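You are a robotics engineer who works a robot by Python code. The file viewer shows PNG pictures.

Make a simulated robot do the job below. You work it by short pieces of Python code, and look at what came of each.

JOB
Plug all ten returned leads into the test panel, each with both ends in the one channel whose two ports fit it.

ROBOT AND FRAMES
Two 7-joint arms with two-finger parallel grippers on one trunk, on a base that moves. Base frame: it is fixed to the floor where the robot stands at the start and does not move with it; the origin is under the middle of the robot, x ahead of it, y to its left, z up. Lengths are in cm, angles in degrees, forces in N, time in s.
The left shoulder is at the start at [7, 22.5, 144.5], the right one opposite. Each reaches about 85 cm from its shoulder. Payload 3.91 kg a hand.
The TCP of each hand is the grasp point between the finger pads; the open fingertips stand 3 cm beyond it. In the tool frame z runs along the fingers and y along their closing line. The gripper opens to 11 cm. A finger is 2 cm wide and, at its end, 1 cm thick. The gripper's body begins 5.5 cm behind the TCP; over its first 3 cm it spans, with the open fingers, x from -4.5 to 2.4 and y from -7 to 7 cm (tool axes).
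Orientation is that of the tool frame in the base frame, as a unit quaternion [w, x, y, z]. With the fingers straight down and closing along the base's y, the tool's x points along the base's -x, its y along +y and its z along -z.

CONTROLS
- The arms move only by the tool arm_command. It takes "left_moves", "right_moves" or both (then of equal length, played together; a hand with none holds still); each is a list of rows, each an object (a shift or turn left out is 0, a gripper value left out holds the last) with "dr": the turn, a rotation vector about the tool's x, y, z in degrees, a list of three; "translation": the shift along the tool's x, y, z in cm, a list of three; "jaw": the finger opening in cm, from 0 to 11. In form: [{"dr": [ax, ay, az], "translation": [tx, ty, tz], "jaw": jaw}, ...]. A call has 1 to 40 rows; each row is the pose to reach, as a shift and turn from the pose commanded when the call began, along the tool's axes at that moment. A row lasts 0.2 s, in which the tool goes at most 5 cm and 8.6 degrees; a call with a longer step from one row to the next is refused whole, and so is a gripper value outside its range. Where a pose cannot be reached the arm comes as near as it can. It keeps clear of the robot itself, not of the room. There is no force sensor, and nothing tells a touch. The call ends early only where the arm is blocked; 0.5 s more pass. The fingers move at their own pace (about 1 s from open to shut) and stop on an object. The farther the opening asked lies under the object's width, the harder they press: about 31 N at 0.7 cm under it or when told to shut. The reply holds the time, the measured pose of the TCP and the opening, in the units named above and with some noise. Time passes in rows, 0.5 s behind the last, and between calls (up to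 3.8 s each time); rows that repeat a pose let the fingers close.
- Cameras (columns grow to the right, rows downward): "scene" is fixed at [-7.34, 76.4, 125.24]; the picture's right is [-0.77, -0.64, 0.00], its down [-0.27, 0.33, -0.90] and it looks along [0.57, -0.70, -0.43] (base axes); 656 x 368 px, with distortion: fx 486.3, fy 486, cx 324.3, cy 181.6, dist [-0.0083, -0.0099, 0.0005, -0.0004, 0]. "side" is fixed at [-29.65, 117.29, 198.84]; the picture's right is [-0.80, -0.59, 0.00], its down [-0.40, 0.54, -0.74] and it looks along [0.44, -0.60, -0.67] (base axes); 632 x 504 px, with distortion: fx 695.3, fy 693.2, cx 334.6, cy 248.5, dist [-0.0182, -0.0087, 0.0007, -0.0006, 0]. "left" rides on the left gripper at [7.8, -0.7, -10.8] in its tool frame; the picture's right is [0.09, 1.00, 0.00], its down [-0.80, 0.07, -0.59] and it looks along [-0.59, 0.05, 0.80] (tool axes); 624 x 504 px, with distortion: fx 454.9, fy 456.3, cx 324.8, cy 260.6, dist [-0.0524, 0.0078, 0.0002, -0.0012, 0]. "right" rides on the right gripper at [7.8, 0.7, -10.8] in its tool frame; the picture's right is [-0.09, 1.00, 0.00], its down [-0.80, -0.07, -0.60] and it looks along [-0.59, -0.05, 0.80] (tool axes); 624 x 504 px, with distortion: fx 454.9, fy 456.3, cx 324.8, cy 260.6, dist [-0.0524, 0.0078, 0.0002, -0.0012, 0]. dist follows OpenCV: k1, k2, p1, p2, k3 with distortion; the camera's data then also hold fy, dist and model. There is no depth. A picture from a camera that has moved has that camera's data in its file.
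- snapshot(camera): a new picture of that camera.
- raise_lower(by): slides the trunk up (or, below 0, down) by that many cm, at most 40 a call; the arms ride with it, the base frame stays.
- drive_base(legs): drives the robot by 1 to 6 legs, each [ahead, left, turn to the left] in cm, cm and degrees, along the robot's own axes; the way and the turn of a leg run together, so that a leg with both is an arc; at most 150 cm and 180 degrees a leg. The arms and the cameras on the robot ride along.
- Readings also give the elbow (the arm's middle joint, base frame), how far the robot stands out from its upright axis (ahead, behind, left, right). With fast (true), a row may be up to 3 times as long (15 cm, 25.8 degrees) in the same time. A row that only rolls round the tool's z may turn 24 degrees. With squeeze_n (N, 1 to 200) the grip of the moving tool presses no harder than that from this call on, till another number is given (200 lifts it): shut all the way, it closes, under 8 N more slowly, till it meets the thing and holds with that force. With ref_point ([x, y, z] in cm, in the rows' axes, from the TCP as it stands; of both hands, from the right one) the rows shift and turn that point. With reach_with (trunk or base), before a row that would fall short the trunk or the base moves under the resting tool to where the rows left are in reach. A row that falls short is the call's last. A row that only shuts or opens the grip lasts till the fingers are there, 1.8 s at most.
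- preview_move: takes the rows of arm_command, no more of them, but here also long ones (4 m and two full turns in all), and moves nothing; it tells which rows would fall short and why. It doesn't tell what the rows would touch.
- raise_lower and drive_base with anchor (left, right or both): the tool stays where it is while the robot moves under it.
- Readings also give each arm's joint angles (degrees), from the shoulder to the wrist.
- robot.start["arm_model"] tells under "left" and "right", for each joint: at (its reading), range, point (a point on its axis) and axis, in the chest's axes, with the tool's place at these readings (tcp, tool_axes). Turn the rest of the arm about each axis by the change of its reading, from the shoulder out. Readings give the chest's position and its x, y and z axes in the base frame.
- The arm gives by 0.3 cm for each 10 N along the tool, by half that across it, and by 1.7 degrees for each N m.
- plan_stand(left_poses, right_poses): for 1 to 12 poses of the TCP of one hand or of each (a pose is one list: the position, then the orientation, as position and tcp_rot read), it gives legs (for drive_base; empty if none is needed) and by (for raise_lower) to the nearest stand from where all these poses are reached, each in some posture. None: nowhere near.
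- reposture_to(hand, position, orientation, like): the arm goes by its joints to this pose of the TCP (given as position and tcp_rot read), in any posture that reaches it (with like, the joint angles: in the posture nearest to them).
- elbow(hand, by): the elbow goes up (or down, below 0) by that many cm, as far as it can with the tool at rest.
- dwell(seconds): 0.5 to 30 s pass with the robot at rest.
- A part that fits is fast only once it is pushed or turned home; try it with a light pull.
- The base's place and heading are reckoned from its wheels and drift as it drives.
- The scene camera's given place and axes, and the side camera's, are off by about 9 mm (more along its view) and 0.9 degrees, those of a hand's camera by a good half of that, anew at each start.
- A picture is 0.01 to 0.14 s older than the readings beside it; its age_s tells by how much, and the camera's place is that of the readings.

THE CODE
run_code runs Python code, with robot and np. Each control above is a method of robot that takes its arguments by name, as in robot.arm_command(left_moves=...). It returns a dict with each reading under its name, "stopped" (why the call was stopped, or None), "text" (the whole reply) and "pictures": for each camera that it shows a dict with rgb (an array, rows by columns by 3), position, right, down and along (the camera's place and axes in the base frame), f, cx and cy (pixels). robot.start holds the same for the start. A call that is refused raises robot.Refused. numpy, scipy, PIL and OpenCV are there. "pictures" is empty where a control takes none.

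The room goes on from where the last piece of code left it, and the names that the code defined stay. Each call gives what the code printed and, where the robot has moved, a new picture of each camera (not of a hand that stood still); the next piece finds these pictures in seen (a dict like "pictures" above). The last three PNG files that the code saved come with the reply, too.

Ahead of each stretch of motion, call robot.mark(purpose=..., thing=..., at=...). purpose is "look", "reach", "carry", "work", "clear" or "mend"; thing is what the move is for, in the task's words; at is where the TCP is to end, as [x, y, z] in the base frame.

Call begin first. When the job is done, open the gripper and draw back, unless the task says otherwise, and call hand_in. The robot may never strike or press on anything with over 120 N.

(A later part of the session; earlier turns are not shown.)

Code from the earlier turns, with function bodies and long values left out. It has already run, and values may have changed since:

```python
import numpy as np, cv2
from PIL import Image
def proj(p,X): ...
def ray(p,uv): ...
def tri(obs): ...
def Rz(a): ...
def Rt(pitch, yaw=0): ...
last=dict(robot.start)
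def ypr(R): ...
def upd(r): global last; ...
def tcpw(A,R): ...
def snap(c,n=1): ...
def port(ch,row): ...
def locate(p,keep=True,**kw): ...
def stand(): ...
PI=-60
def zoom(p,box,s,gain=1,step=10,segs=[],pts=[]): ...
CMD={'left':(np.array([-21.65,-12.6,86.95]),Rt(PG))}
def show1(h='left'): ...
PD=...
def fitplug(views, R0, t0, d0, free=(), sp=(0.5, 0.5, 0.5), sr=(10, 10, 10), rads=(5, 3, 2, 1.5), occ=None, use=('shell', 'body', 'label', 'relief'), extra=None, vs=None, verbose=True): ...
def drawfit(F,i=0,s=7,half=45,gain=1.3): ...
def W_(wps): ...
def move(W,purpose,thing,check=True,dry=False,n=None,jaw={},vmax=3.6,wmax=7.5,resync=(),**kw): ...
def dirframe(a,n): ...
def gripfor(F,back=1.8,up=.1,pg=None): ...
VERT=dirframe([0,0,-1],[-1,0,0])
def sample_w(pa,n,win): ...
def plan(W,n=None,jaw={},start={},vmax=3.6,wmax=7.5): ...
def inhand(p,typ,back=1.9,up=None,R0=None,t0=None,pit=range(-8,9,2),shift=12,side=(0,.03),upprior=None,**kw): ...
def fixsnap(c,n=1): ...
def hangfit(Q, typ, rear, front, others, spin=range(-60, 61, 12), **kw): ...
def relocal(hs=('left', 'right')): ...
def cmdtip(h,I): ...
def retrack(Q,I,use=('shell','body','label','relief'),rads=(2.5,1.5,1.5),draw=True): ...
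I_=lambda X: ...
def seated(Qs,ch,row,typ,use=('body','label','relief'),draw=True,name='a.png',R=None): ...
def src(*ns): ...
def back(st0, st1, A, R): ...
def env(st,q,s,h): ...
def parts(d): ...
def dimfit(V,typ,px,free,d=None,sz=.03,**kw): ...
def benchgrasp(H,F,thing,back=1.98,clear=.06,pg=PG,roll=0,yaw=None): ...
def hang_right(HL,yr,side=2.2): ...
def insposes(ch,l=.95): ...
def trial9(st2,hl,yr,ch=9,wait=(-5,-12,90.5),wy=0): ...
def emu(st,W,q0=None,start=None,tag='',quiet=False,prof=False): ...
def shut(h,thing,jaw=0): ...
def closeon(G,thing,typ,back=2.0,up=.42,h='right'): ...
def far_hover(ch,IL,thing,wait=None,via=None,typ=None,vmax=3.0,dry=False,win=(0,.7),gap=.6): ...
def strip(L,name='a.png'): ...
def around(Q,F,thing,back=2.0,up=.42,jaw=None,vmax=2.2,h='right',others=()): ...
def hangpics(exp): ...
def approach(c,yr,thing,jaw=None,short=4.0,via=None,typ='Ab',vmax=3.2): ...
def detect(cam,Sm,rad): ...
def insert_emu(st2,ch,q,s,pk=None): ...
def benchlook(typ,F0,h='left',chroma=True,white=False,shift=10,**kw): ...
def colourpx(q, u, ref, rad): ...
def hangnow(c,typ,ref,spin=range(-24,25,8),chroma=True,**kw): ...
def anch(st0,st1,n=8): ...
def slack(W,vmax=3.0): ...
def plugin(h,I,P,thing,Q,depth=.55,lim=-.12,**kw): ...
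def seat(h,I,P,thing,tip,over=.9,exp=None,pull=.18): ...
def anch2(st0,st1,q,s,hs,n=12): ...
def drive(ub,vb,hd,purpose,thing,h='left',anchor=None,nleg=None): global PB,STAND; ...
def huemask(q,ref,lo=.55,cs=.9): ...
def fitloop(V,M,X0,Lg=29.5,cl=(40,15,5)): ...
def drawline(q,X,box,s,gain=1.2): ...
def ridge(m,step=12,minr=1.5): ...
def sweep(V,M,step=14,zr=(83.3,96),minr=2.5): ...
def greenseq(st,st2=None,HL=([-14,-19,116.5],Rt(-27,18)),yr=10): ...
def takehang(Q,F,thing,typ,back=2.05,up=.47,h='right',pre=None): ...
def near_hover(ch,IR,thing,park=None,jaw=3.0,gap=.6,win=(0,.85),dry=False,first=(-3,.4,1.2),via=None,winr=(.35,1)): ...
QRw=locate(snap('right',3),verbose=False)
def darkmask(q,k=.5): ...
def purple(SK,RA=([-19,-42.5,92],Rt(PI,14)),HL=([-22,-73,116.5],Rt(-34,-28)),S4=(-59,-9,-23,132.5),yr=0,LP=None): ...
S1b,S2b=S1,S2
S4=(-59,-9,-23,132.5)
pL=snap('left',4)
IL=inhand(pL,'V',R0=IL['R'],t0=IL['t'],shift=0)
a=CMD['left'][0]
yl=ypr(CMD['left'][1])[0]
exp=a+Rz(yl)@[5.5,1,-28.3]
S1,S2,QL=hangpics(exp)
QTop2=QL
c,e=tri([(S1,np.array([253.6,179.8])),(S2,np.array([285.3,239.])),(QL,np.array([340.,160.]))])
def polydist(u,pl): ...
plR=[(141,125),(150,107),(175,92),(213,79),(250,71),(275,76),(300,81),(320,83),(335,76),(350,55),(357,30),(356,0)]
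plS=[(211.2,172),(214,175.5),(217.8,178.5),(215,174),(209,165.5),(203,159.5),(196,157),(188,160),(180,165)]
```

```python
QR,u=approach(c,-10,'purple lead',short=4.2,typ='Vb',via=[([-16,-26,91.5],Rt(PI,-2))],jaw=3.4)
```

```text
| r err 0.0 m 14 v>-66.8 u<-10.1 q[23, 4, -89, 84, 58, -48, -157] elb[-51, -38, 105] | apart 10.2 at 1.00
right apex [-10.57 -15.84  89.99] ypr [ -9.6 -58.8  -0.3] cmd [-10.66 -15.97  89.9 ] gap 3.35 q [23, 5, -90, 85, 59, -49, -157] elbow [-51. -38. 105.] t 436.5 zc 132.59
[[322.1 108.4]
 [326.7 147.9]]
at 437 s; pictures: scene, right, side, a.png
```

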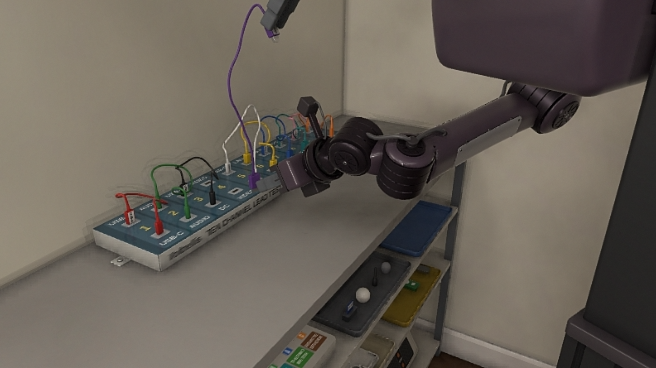

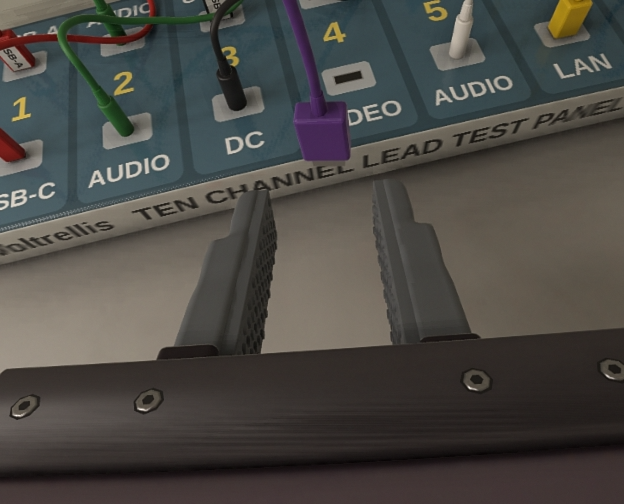

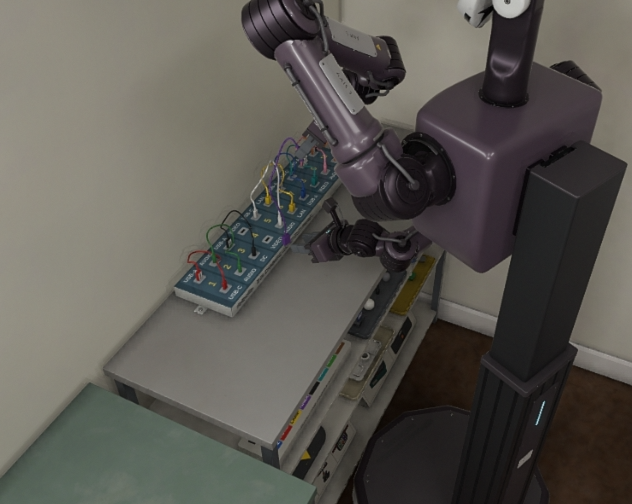

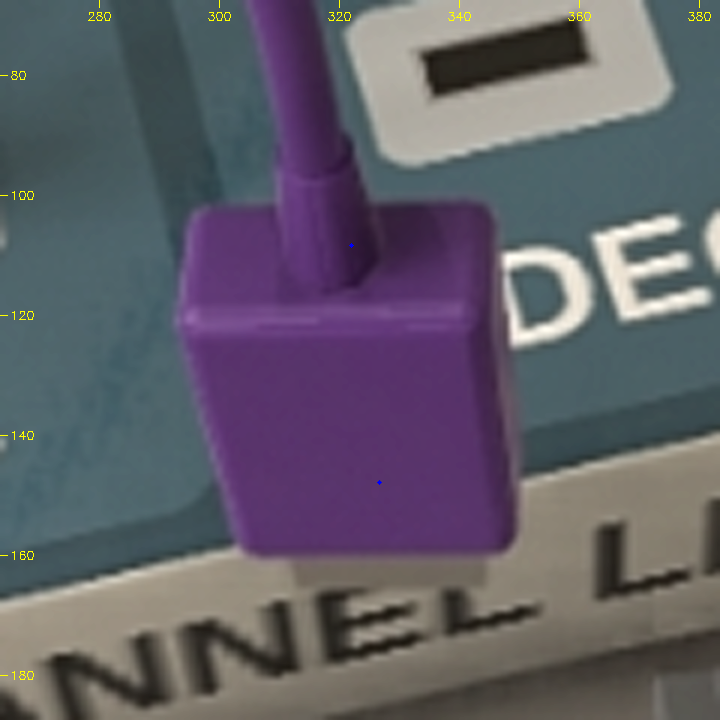

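```python
QR['chroma']=True; S1=fixsnap('scene',3); S2=fixsnap('side',3); S1['chroma']=S2['chroma']=True
F=hangfit(QR,'Vb',np.array([319.5,111.]),np.array([326,151.]),[(S1,np.array([253.6,179.8])),(S2,np.array([285.3,239.]))],spin=range(-24,25,6))
A,R=gripfor(F,2.15,.5); emu(stand(),{'right':[(A,R)]})
```

```text
fit n 204 chi 0.46 dx [-0.06  0.06  0.07  3.95 -0.84  1.52] sd [0.08 0.06 0.07 0.68 0.48 0.31] {}
tri [ -7.08 -16.49  88.15] [array([-0.8, -0.2]), array([0.1, 0.3]), array([ 0.1, -0.3])] coarse 0.113 front [ -7.22 -16.58  86.96] grip ypr [-11.9 -59.3  -5.8]
 | r err 0.0 m 16 v>-44.4 u<-5.9 q[27, -4, -90, 70, 60, -52, -153] elb[-47, -34, 106] | apart 9.7 at 0.40
at 437 s; pictures: a.png
```

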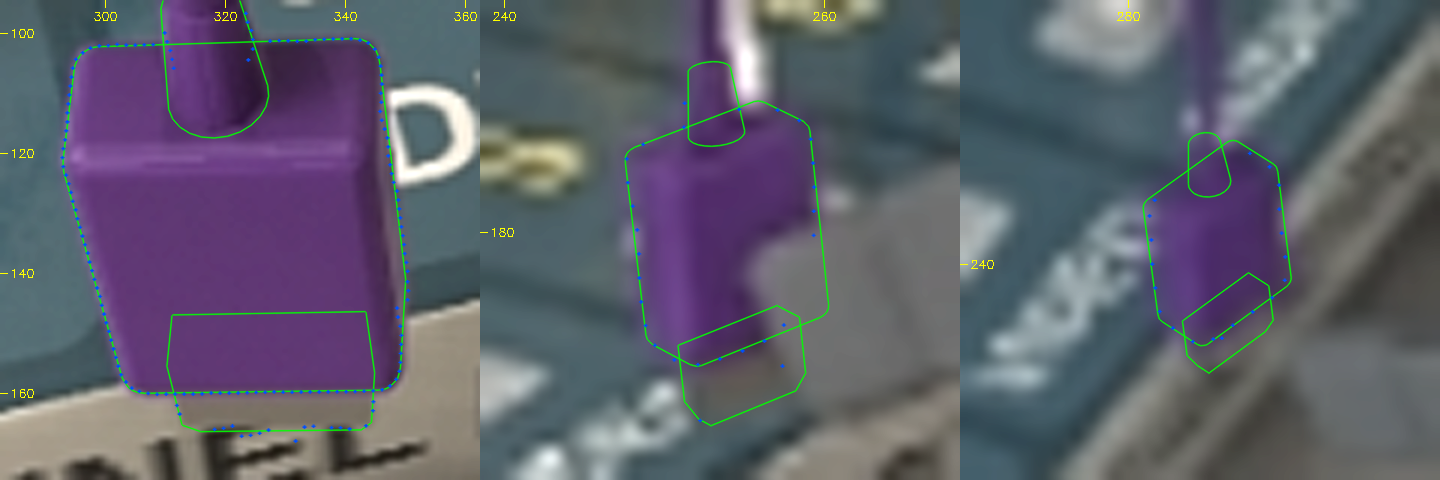

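```python
IR,QR=takehang(QR,F,'purple lead','Vb',back=2.12,up=.5)
```

```text
right apex [ -6.53 -16.81  89.15] ypr [-12.1 -59.4  -5.6] cmd [ -6.69 -16.62  89.07] gap 1.89 q [25, -5, -88, 70, 61, -50, -156] elbow [-48. -34. 105.] t 438.6 zc 132.59
expected [ 2.16 -0.11  0.59] pitch 0.0
fit n 98 chi 0.39 dx [-0.   -0.    0.06  0.04 -2.36  0.23] sd [0.07 0.02 0.03 0.46 0.33 0.57] {}
in hand: front/side/up [ 2.158 -0.003  0.607] rot [ 0.04 -0.36  0.23] tip [3.108 0.001 0.613] coarse 0.131 (0, 2, 0)
at 439 s; pictures: scene, right, side, b.png
```

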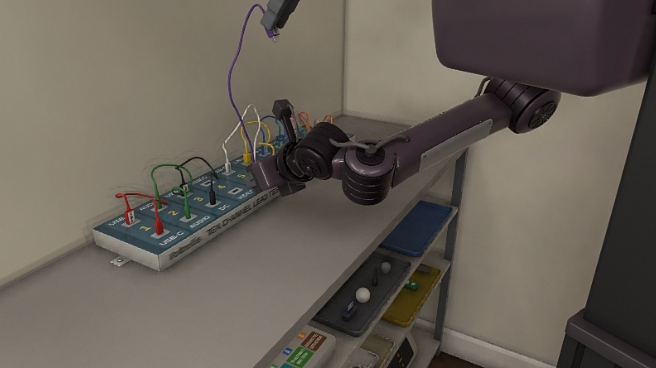

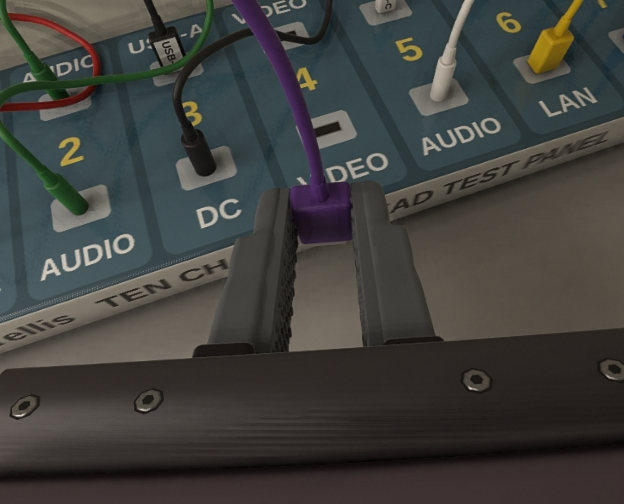

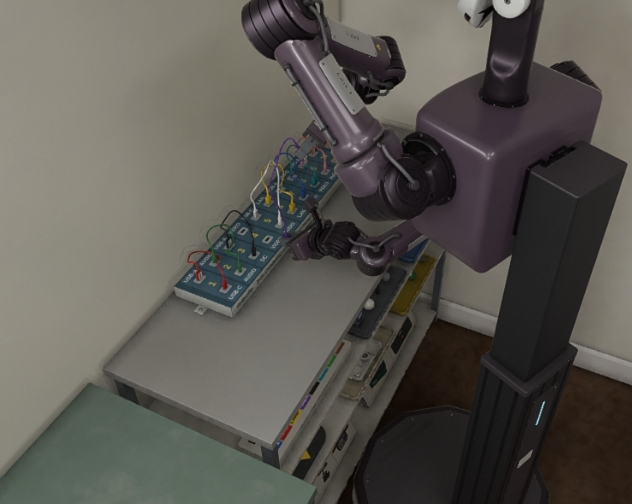

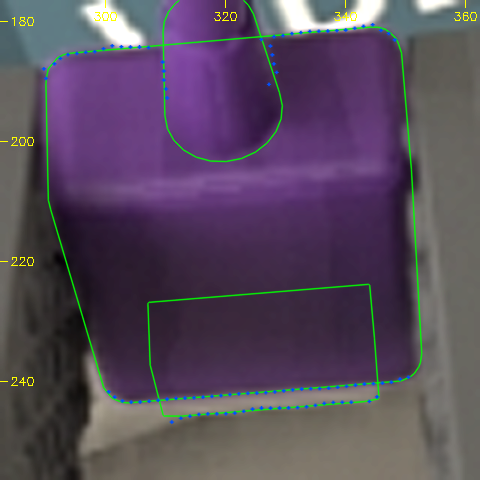

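```python
v=-19.2; print(tri([(S1b,np.array([252,105.])),(S2b,np.array([272,162.]))])[0])
wt=(np.array([-7,v-13.8,90.5]),Rt(PI,0))
far_hover(4,IL,'purple lead',via=[-3,v+2,104],wait=wt,win=(0,.55),gap=.7,dry=True)
P,QL=far_hover(4,IL,'purple lead',via=[-3,v+2,104],wait=wt,win=(0,.55),gap=.7)
print(last['left_joint angles'],last['left_finger_gap'],last['right_finger_gap'])
```

```text
[  5.283 -32.537  96.581]
 | l err 0.0 m  2 v>-27.4 u<7.2 q[82, 3, -143, 71, -49, -51, 14] elb[-16, -3, 127] | r err 0.0 m 16 v>-58.6 u<-6.1 q[28, 34, -73, 96, 15, -35, -132] elb[-56, -52, 110] | apart 3.4 at 1.00
rows 14 every row is in reach
 | l err 0.0 m  2 v>-27.4 u<7.2 q[82, 3, -143, 71, -49, -51, 14] elb[-16, -3, 127] | r err 0.0 m 16 v>-58.6 u<-6.1 q[28, 34, -73, 96, 15, -35, -132] elb[-56, -52, 110] | apart 3.4 at 1.00
left apex [  7.27 -19.03  87.14] ypr [  0.4 -59.6  -0.9] cmd [  7.19 -19.2   87.1 ] gap 1.87 q [81, 9, -137, 74, -47, -56, 7] elbow [-15.  -0. 126.] t 442.5 zc 132.57
right apex [ -6.95 -33.02  90.4 ] ypr [ -0.4 -60.1   0.3] cmd [ -7.  -33.   90.5] gap 1.88 q [26, 34, -70, 97, 16, -34, -134] elbow [-56. -51. 109.] t 442.5 zc 132.57
pnp left n 76+291/367 rms 0.22 dx [-0.03  0.11  0.02 -0.02 -0.03  0.01] sd [0.03 0.02 0.02]
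tip-port [-0.283  0.291  0.762] tilt [-0.03 -0.02 -0.23]
[81.0, 8.7, -136.7, 73.5, -46.7, -56.3, 6.8] 1.87 1.88
at 443 s; pictures: scene, right, left, side, a.png
```

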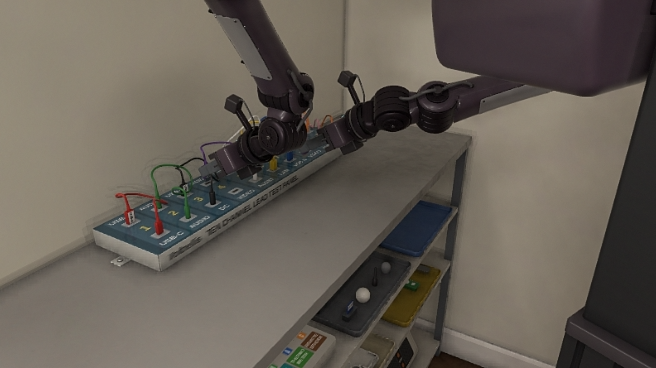

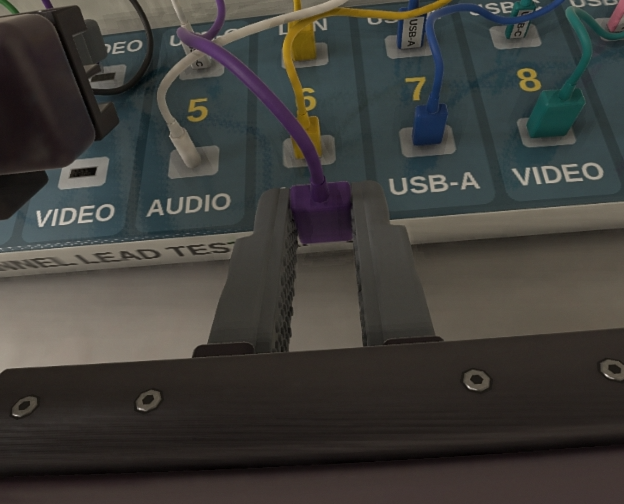

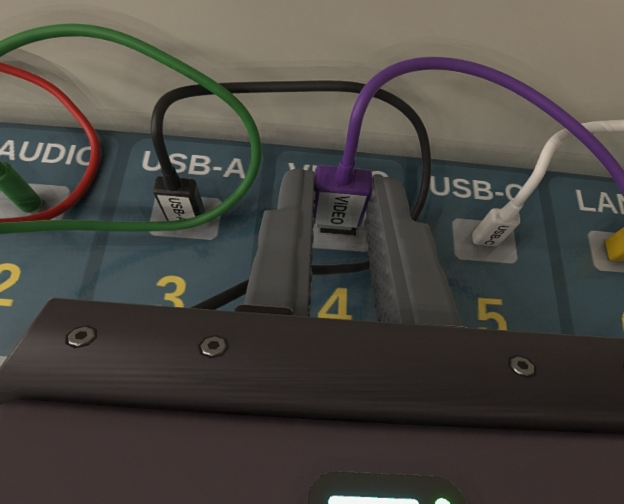

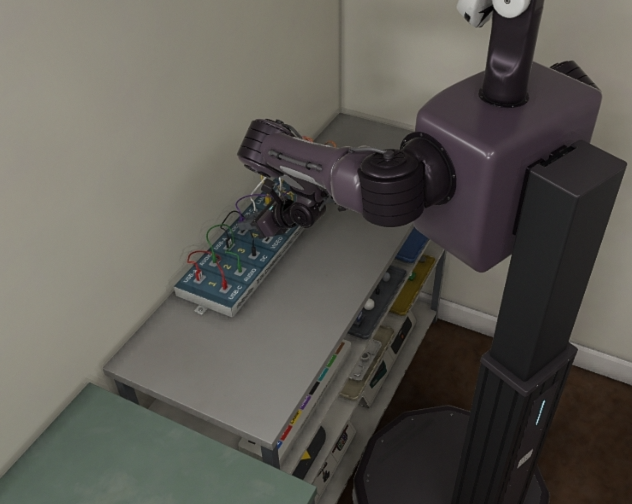

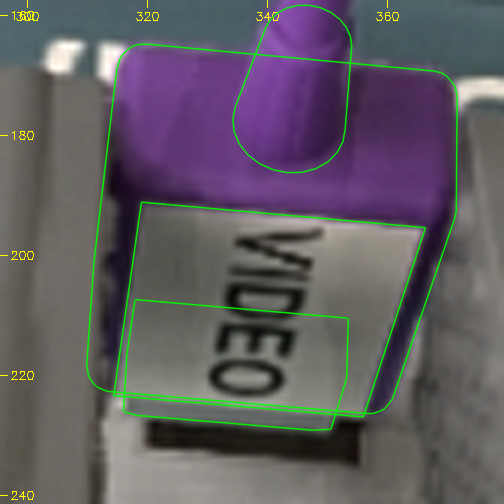

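```python
QL,tip,ok=plugin('left',IL,P,'purple lead',QL,depth=.58,lim=-.17)
```

```text
pnp left n 72+257/330 rms 0.22 dx [-0.02  0.06 -0.1   0.   -0.05  0.02] sd [0.03 0.02 0.02]
tip-port [-0.044  0.009 -0.225] tilt [-0.03 -0.55 -0.18]
commanded tip [ 0.    0.02 -0.58] short by [-0.04 -0.01  0.36] gap 1.87 t 444.3
pnp left n 67+253/321 rms 0.21 dx [ 0.08  0.03 -0.06 -0.05 -0.11 -0.08] sd [0.03 0.02 0.02]
tip-port [-0.007  0.008 -0.762] tilt [ 0.06 -1.45 -0.01]
commanded tip [ 0.    0.02 -1.75] short by [-0.01 -0.01  0.99] gap 1.87 t 445.4
pnp left n 67+256/325 rms 0.21 dx [-0.01  0.13 -0.06 -0.06 -0.14  0.03] sd [0.03 0.02 0.02]
tip-port [-0.012  0.01  -0.75 ] tilt [ 0.07 -0.07 -0.21]
commanded tip [-0.    0.01 -0.58] short by [-0.01 -0.   -0.17] gap 1.87 t 446.2
HOLDS body front above panel 0.20
at 446 s; pictures: scene, left, side, b.png, a.png
```

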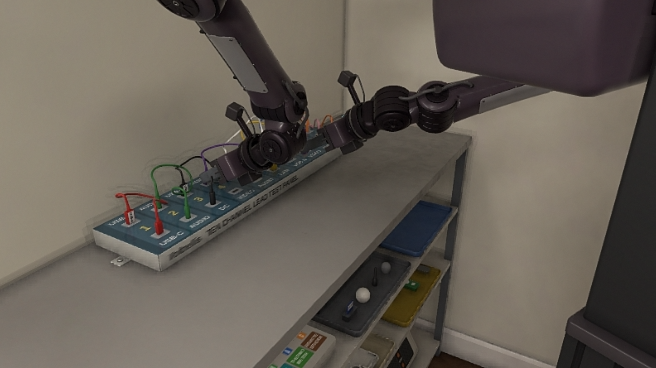

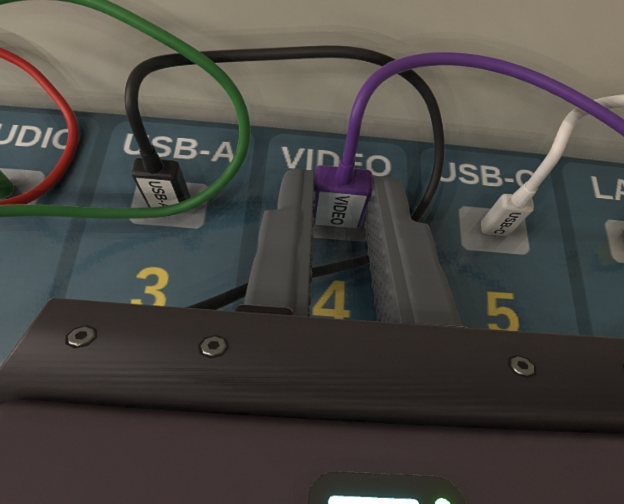

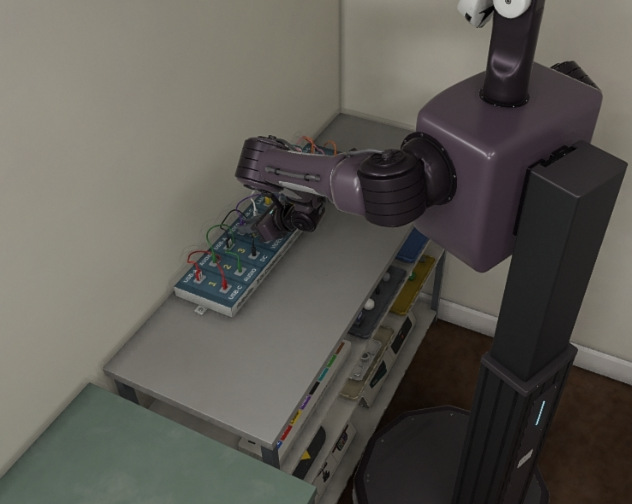

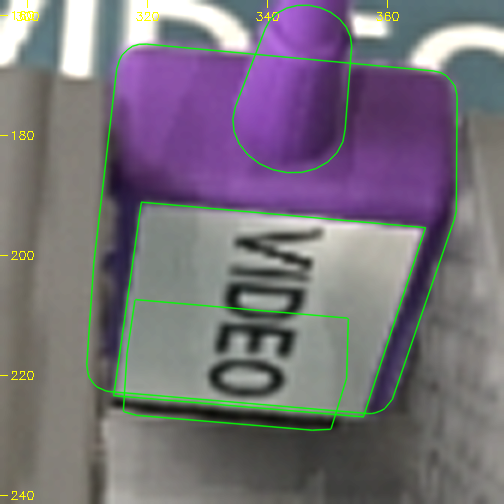

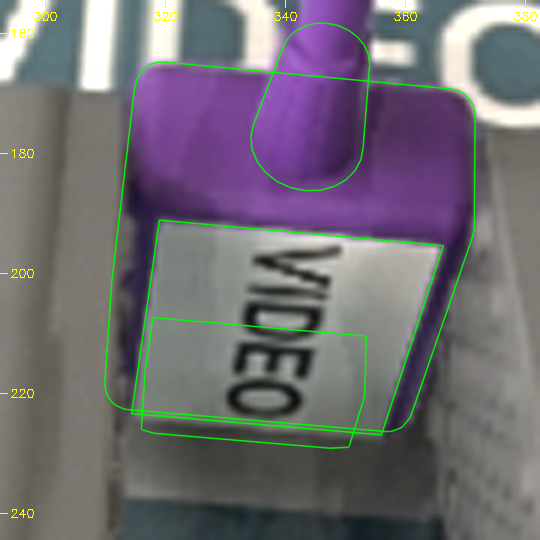

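```python
QRx=locate(snap('right',4),verbose=False); QRx['chroma']=True; QLx=locate(snap('left',4),verbose=False)
Ft=seated([QRx],8,0,'Vb',name='a.png',use=('body','relief'))
Fq=seated([QLx],4,1,'V',name='b.png')
seated([QLx],3,1,'A',draw=False); seated([QLx],5,1,'C',draw=False); seated([dict(QLx,chroma=True)],2,1,'AU',draw=False,use=('body','relief'))
Image.fromarray(zoom(QRx,(40,20,170,120),9,1.9,20)).save('c.png')
```

```text
seated 8 0 Vb front [0.008 0.032 0.057] sd 0.033 tilt [-0.3  0.2  0.3]
seated 4 1 V front [-0.015 -0.004  0.134] sd 0.023 tilt [-0.2  0.9 -0.5]
seated 3 1 A front [ 0.017 -0.016  0.061] sd 0.030 tilt [-0.2  0.3 -0.2]
seated 5 1 C front [-0.004  0.022  0.112] sd 0.027 tilt [-0.4  0.9 -0.1]
Traceback (most recent call last):
  File "code262", line 4, in <module>
    seated([QLx],3,1,'A',draw=False); seated([QLx],5,1,'C',draw=False); seated([dict(QLx,chroma=True)],2,1,'AU',draw=False,use=('body','relief'))
                                                                        ~~~~~~^^^^^^^^^^^^^^^^^^^^^^^^^^^^^^^^^^^^^^^^^^^^^^^^^^^^^^^^^^^^^^^^^^^
  File "code91", line 6, in seated
    o=coarse(V[0],VERT if R is None else R,SP+[0,0,z],d,shift=1,use=use)
  File "code40", line 17, in coarse
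    out.sort(key=lambda o:-o[0]); return out[0] if top==1 else out[:top]
                                         ~~~^^^
IndexError: list index out of range
at 446 s; pictures: a.png, b.png
```

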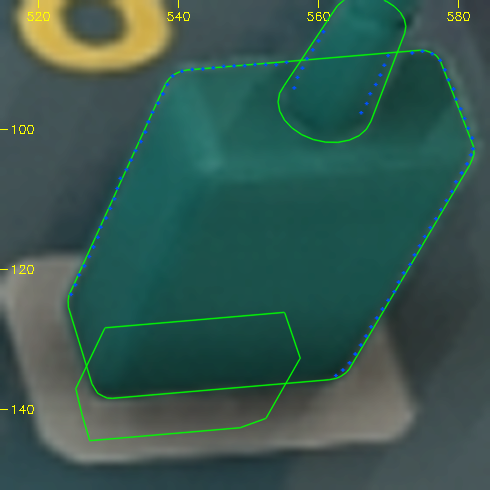

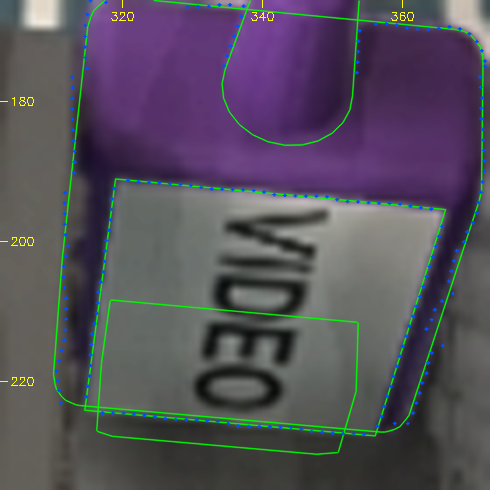

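```python
S1=fixsnap('scene',6); L=[]
for z in (.07,.2):
    Fx=dict(views=[QRx,S1],R=VERT,ts=[port(4,1)+[0,0,z]]*2,d=PD['V']); L.append(np.hstack([drawfit(Fx,0,8,40,2.0),drawfit(Fx,1,20,16,1.7)]))
Image.fromarray(np.vstack(L)).save('a.png')
for k in range(3):
    q=locate(snap('left',4),verbose=False); Fq=seated([q],4,1,'V',draw=False); seated([q],3,1,'A',draw=False); seated([q],5,1,'C',draw=False)
```

```text
seated 4 1 V front [-0.016 -0.004  0.135] sd 0.023 tilt [-0.2  0.9 -0.5]
seated 3 1 A front [ 0.018 -0.016  0.063] sd 0.030 tilt [-0.2  0.2 -0.2]
seated 5 1 C front [-0.004  0.022  0.112] sd 0.027 tilt [-0.3  0.9 -0.1]
seated 4 1 V front [-0.015 -0.004  0.135] sd 0.023 tilt [-0.2  0.9 -0.5]
seated 3 1 A front [ 0.018 -0.016  0.064] sd 0.030 tilt [-0.2  0.2 -0.3]
seated 5 1 C front [-0.004  0.022  0.112] sd 0.027 tilt [-0.3  0.9 -0.1]
seated 4 1 V front [-0.015 -0.004  0.134] sd 0.023 tilt [-0.2  0.9 -0.5]
seated 3 1 A front [ 0.018 -0.015  0.063] sd 0.030 tilt [-0.2  0.2 -0.2]
seated 5 1 C front [-0.004  0.022  0.112] sd 0.027 tilt [-0.3  0.9 -0.1]
at 446 s; pictures: a.png
```

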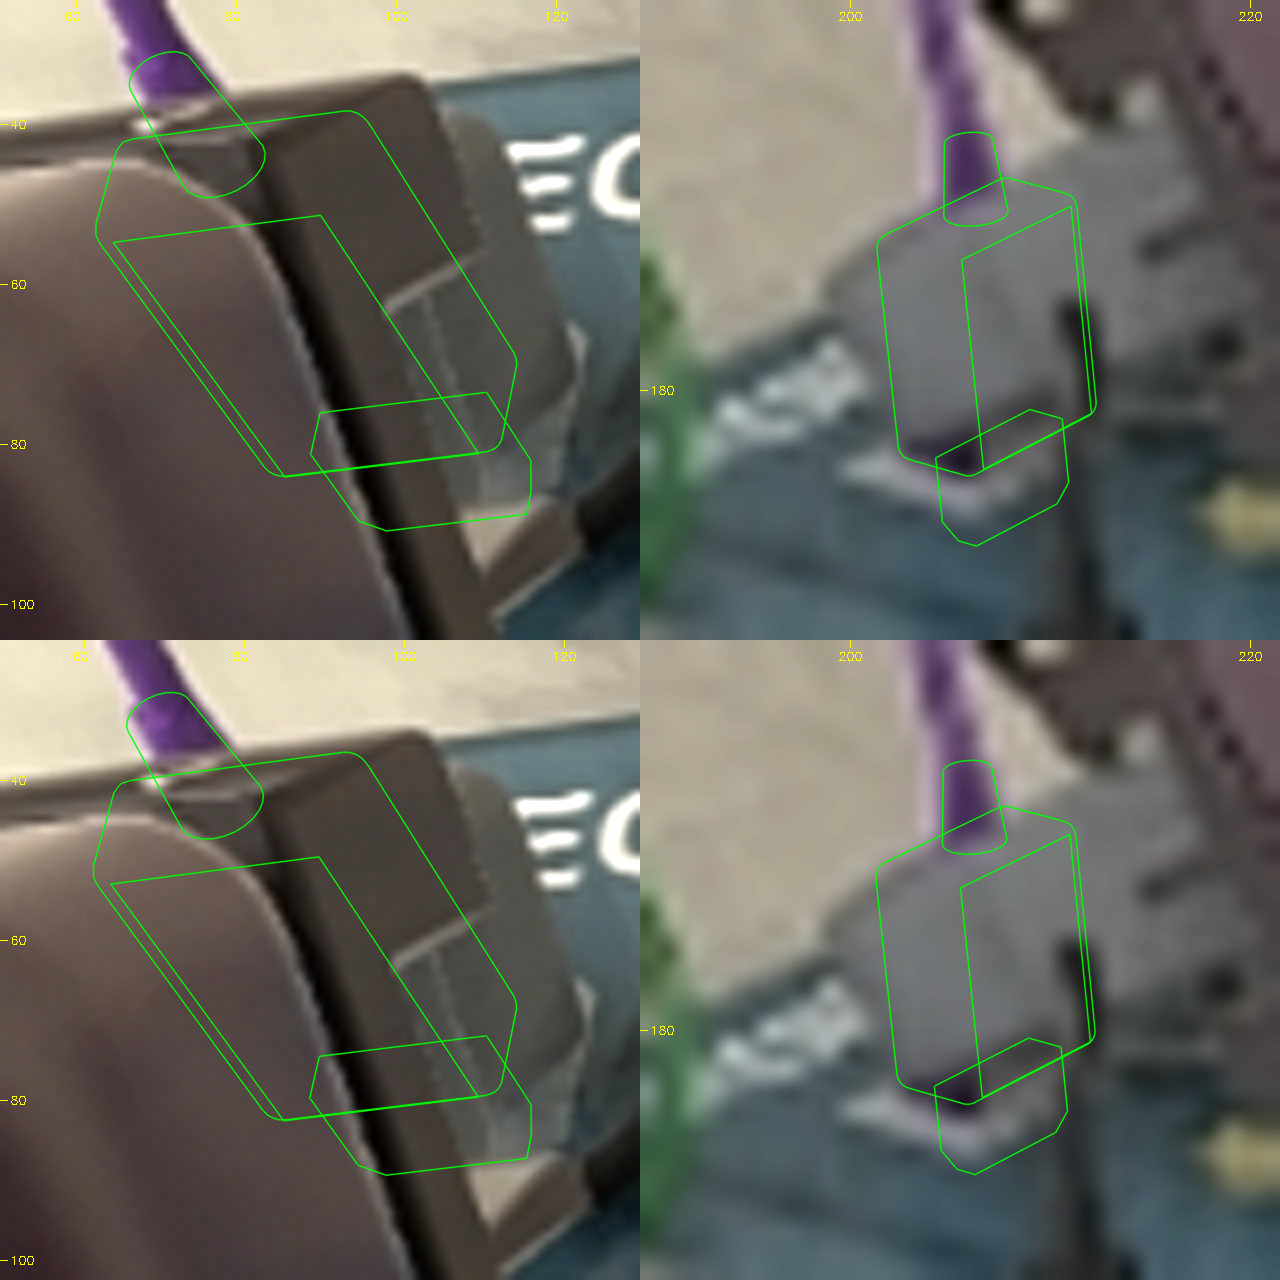

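```python
pk=[([0,v+2.5,95],Rt(-45,-4)),([-11,-2,98.5],Rt(-15,0))]
near_hover(4,IR,'purple lead',park=pk,jaw=3.2,gap=.7,win=(0,.7),first=(-2,.1,2.4),dry=True)
P,QR=near_hover(4,IR,'purple lead',park=pk,jaw=3.2,gap=.7,win=(0,.7),first=(-2,.1,2.4))
Fs=seated([QR],4,1,'V',name='b.png'); seated([QR],3,1,'A',draw=False); seated([QR],5,1,'C',draw=False);
```

```text
| r err 0.0 m 28 v>-57.9 u<0.3 q[31, 5, -78, 68, 24, -34, -137] elb[-47, -39, 107] | l err 0.0 m  6 v>-24.9 u<7.2 q[94, 63, -107, 129, -78, -22, -2] elb[-19, 26, 133] | apart 2.7 at 0.05
rows 16 every row is in reach
 | r err 0.0 m 28 v>-57.9 u<0.3 q[31, 5, -78, 68, 24, -34, -137] elb[-47, -39, 107] | l err 0.0 m  6 v>-24.9 u<7.2 q[94, 63, -107, 129, -78, -22, -2] elb[-19, 26, 133] | apart 2.7 at 0.05
right apex [  0.34 -19.35  87.09] ypr [ -0.5 -60.5   0.5] cmd [  0.29 -19.21  87.01] gap 1.88 q [30, 5, -78, 69, 24, -34, -138] elbow [-47. -40. 107.] t 451.3 zc 132.81
left apex [-10.98  -2.12  98.54] ypr [  0.2 -15.   -0.2] cmd [-11.   -2.   98.5] gap 3.19 q [98, 62, -111, 130, -76, -22, 0] elbow [-18.  26. 134.] t 451.3 zc 132.81
pnp right n 197+549/747 rms 0.24 dx [-0.02  0.1   0.    0.08  0.13  0.01] sd [0.01 0.01 0.01]
tip-port [-0.286  0.022  0.726] tilt [ 0.07 -0.04 -0.12]
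seated 4 1 V front [-0.005 -0.016  0.122] sd 0.018 tilt [-0.1  0.7  0.1]
seated 3 1 A front [ 0.008 -0.019  0.101] sd 0.024 tilt [ 0.2 -0.5  0. ]
seated 5 1 C front [-0.006  0.002  0.111] sd 0.020 tilt [-0.3  0.6  0.3]
at 451 s; pictures: scene, right, left, side, a.png, b.png
```

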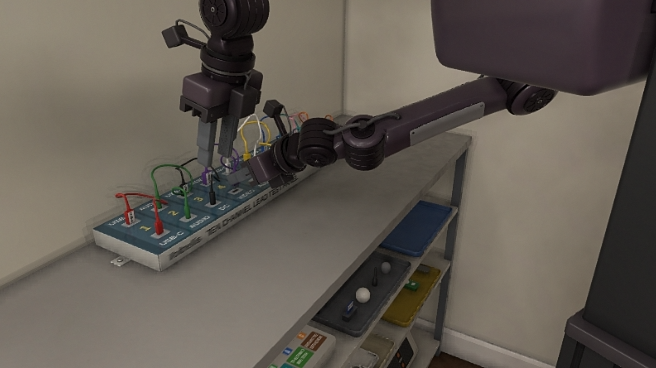

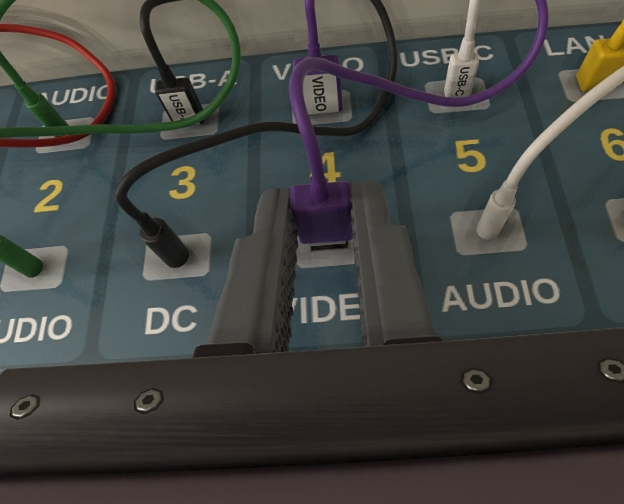

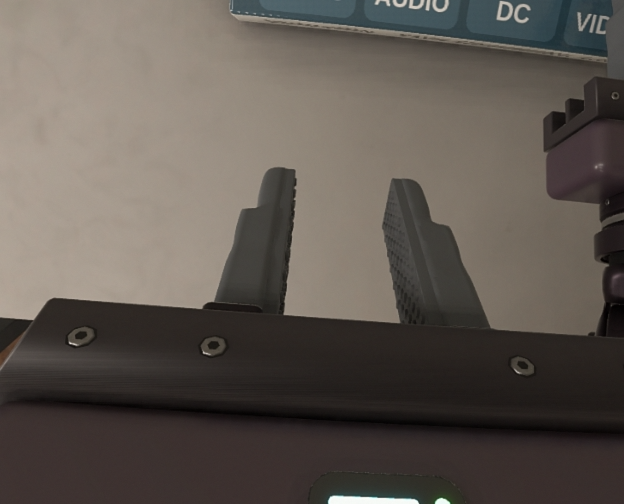

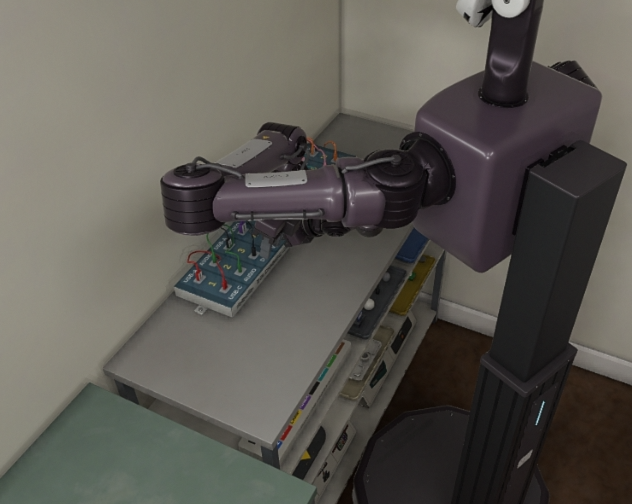

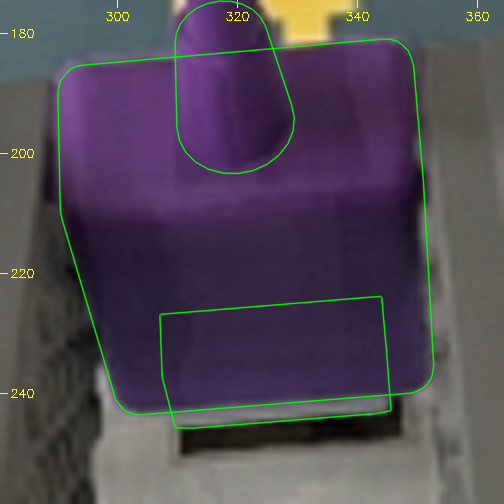

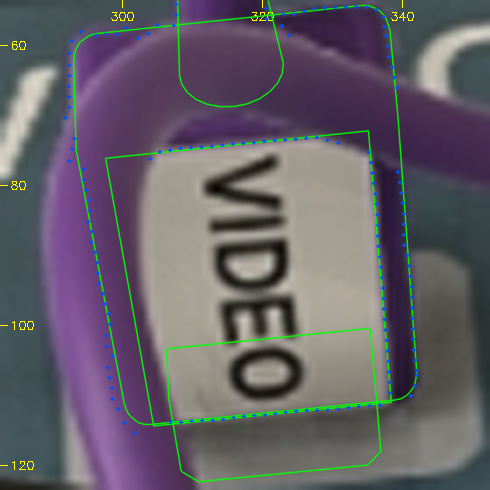

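```python
QR,tip,ok=plugin('right',IR,P,'purple lead',QR,depth=.6,lim=-.17)
```

```text
pnp right n 174+541/719 rms 0.24 dx [-0.07  0.18  0.05  0.05  0.07  0.07] sd [0.01 0.01 0.01]
tip-port [-0.025  0.013 -0.284] tilt [ 0.07 -0.54 -0.21]
commanded tip [ 0.   0.  -0.6] short by [-0.03  0.01  0.32] gap 1.88 t 453.0
pnp right n 166+536/714 rms 0.24 dx [-0.02  0.09  0.12  0.13  0.08  0.1 ] sd [0.01 0.01 0.01]
tip-port [-0.012  0.013 -0.844] tilt [ 0.12 -1.23 -0.22]
commanded tip [ 0.    0.   -1.75] short by [-0.01  0.01  0.91] gap 1.88 t 454.0
pnp right n 167+538/715 rms 0.24 dx [0.01 0.05 0.02 0.03 0.17 0.16] sd [0.01 0.01 0.01]
tip-port [-0.025  0.011 -0.846] tilt [ 0.03  0.05 -0.06]
commanded tip [-0.01  0.01 -0.66] short by [-0.02  0.   -0.18] gap 1.88 t 455.0
HOLDS body front above panel 0.10
at 455 s; pictures: scene, right, side, b.png, a.png
```

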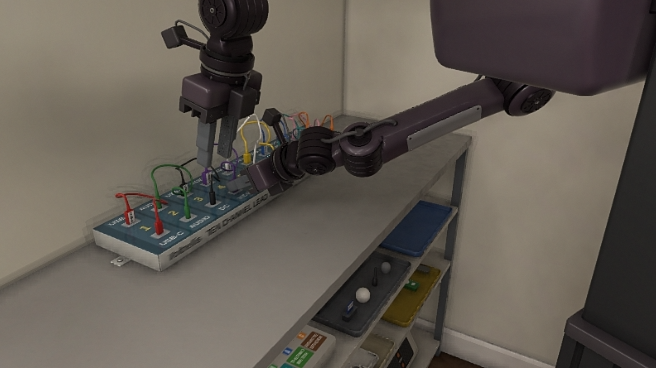

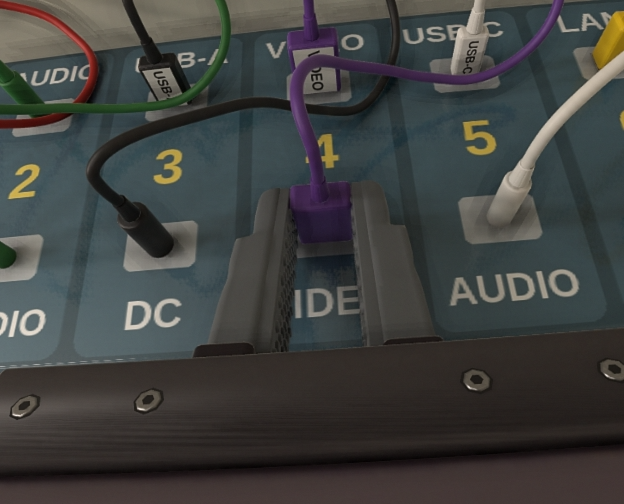

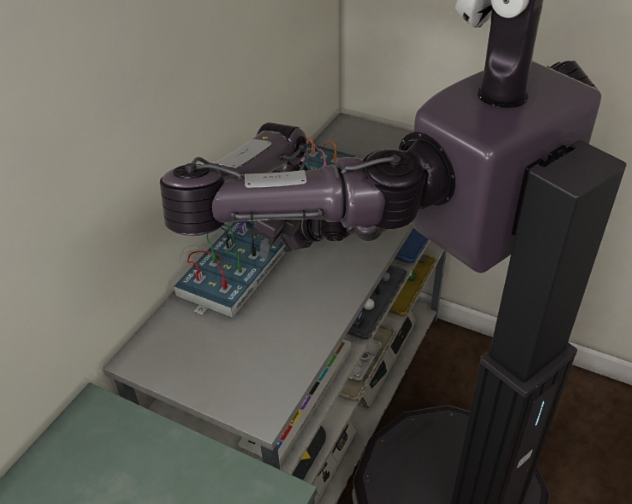

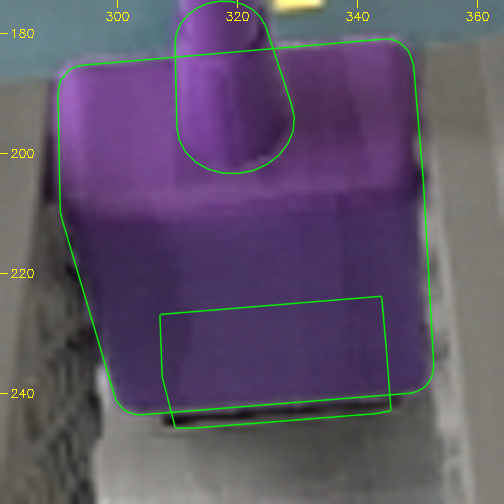

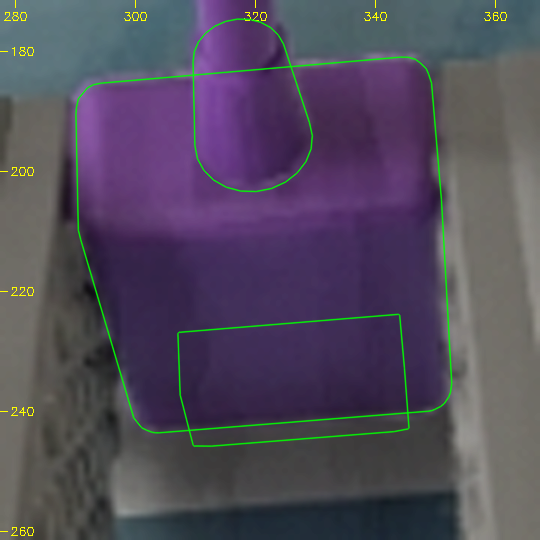

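```python
QRy=locate(snap('right',4),verbose=False)
seated([QRy],5,0,'AU',name='a.png',use=('body','relief')); seated([QRy],3,0,'DC',name='b.png',use=('body','relief')); seated([dict(QRy,chroma=True)],4,0,'Vb',draw=False,use=('body','relief'))
b0=CMD['right'][0]
WF={'right':[(b0+[-3,0,1.6],Rt(PI)),([-10,-24,95],Rt(-57,0)),([-15,-33,106],Rt(-50,0))],'left':[([-14,-1,106],Rt(-22,0))]}
emu(stand(),WF); move(WF,'clear','purple lead',dry=True,vmax=3.2); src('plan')
```

```text
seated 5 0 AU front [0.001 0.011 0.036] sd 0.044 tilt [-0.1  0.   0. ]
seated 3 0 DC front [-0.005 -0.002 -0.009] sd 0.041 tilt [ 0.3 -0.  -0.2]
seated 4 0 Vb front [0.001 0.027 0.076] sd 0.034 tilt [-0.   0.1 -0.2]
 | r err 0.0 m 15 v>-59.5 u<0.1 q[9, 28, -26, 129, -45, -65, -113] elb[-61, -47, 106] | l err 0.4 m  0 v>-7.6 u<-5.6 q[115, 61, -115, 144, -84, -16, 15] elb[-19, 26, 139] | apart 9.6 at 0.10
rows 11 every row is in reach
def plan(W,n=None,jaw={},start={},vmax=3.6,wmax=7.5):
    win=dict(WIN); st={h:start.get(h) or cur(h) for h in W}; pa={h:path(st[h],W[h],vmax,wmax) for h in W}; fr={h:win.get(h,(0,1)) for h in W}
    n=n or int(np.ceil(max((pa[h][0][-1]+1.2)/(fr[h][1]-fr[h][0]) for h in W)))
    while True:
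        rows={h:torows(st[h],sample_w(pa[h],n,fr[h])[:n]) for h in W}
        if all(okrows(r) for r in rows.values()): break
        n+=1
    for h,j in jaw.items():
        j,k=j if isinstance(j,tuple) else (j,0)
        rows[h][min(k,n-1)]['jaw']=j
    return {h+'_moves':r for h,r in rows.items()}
at 455 s; pictures: scene, side, a.png, b.png
```

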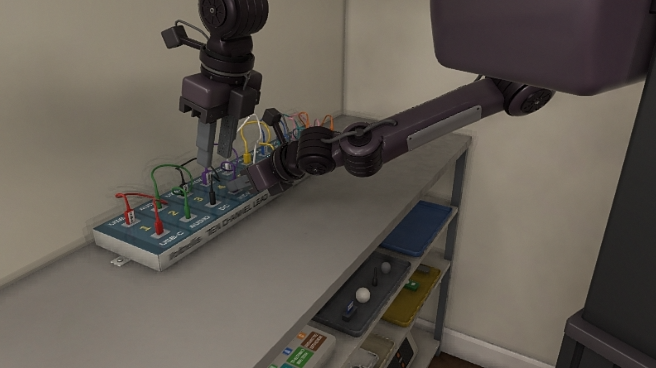

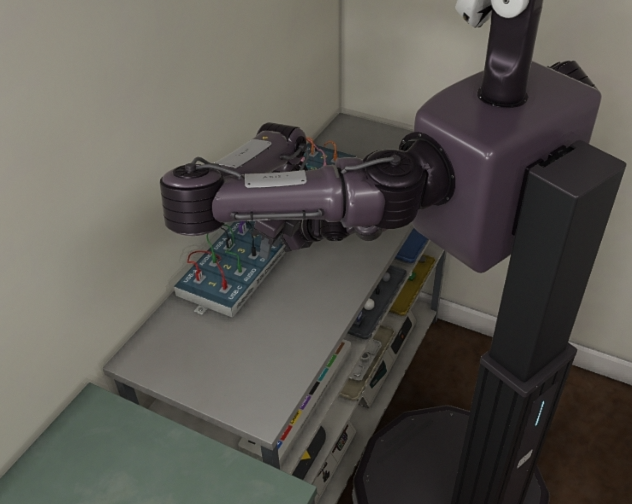

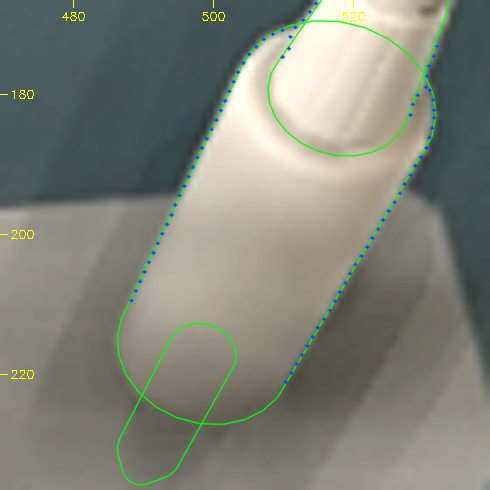

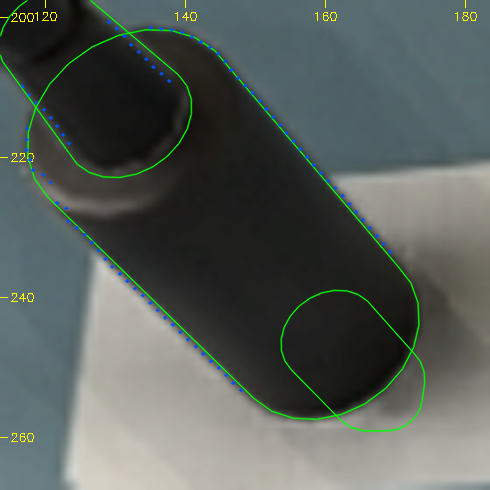

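```python
WF={'right':[(b0+[-3,0,1.6],Rt(PI)),([-10,-24,94],Rt(-57,0)),([-15,-34,104],Rt(-50,0))],'left':[CMD['left']]}
emu(stand(),{'right':WF['right']})
m=plan({'right':W_(WF['right'])},None,{'right':(7,5)},CMD,3.2,7); z={'translation':[0,0,0],'dr':[0,0,0]}
m['right_moves'].insert(0,dict(z,jaw=3.2)); m['left_moves']=[dict(z) for _ in m['right_moves']]; m['left_moves'][6]['jaw']=7
tx=robot.preview_move(**m)['text']; print(tx,len(m['right_moves']))
assert 'every row is in reach' in tx and 'short' not in tx
robot.mark(purpose='clear',thing='purple lead',at=tcpw(*W_(WF['right'])[-1])); r=upd(robot.arm_command(**m)); print(r['stopped']); CMD['right']=W_(WF['right'])[-1]; show1('right'); show1('left')
QE=locate(snap('right',4),verbose=False); Image.fromarray(zoom(QE,(0,0,624,230),2.5,1.5,100)).save('a.png')
```

```text
| r err 0.0 m 16 v>-60.3 u<0.1 q[15, 39, -36, 128, -37, -59, -109] elb[-61, -52, 110] | apart 9.1 at 0.15
every row is in reach 12
None
right apex [-15.19 -34.16 103.88] ypr [  0.3 -50.1  -0. ] cmd [-15. -34. 104.] gap 6.98 q [12, 38, -33, 129, -36, -60, -113] elbow [-62. -51. 109.] t 458.3 zc 132.61
left apex [-10.98  -2.36  98.54] ypr [  0.1 -15.   -0.2] cmd [-11.   -2.   98.5] gap 6.99 q [99, 62, -113, 130, -76, -21, 0] elbow [-18.  25. 134.] t 458.3 zc 132.61
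at 458 s; pictures: scene, right, left, side, a.png
```

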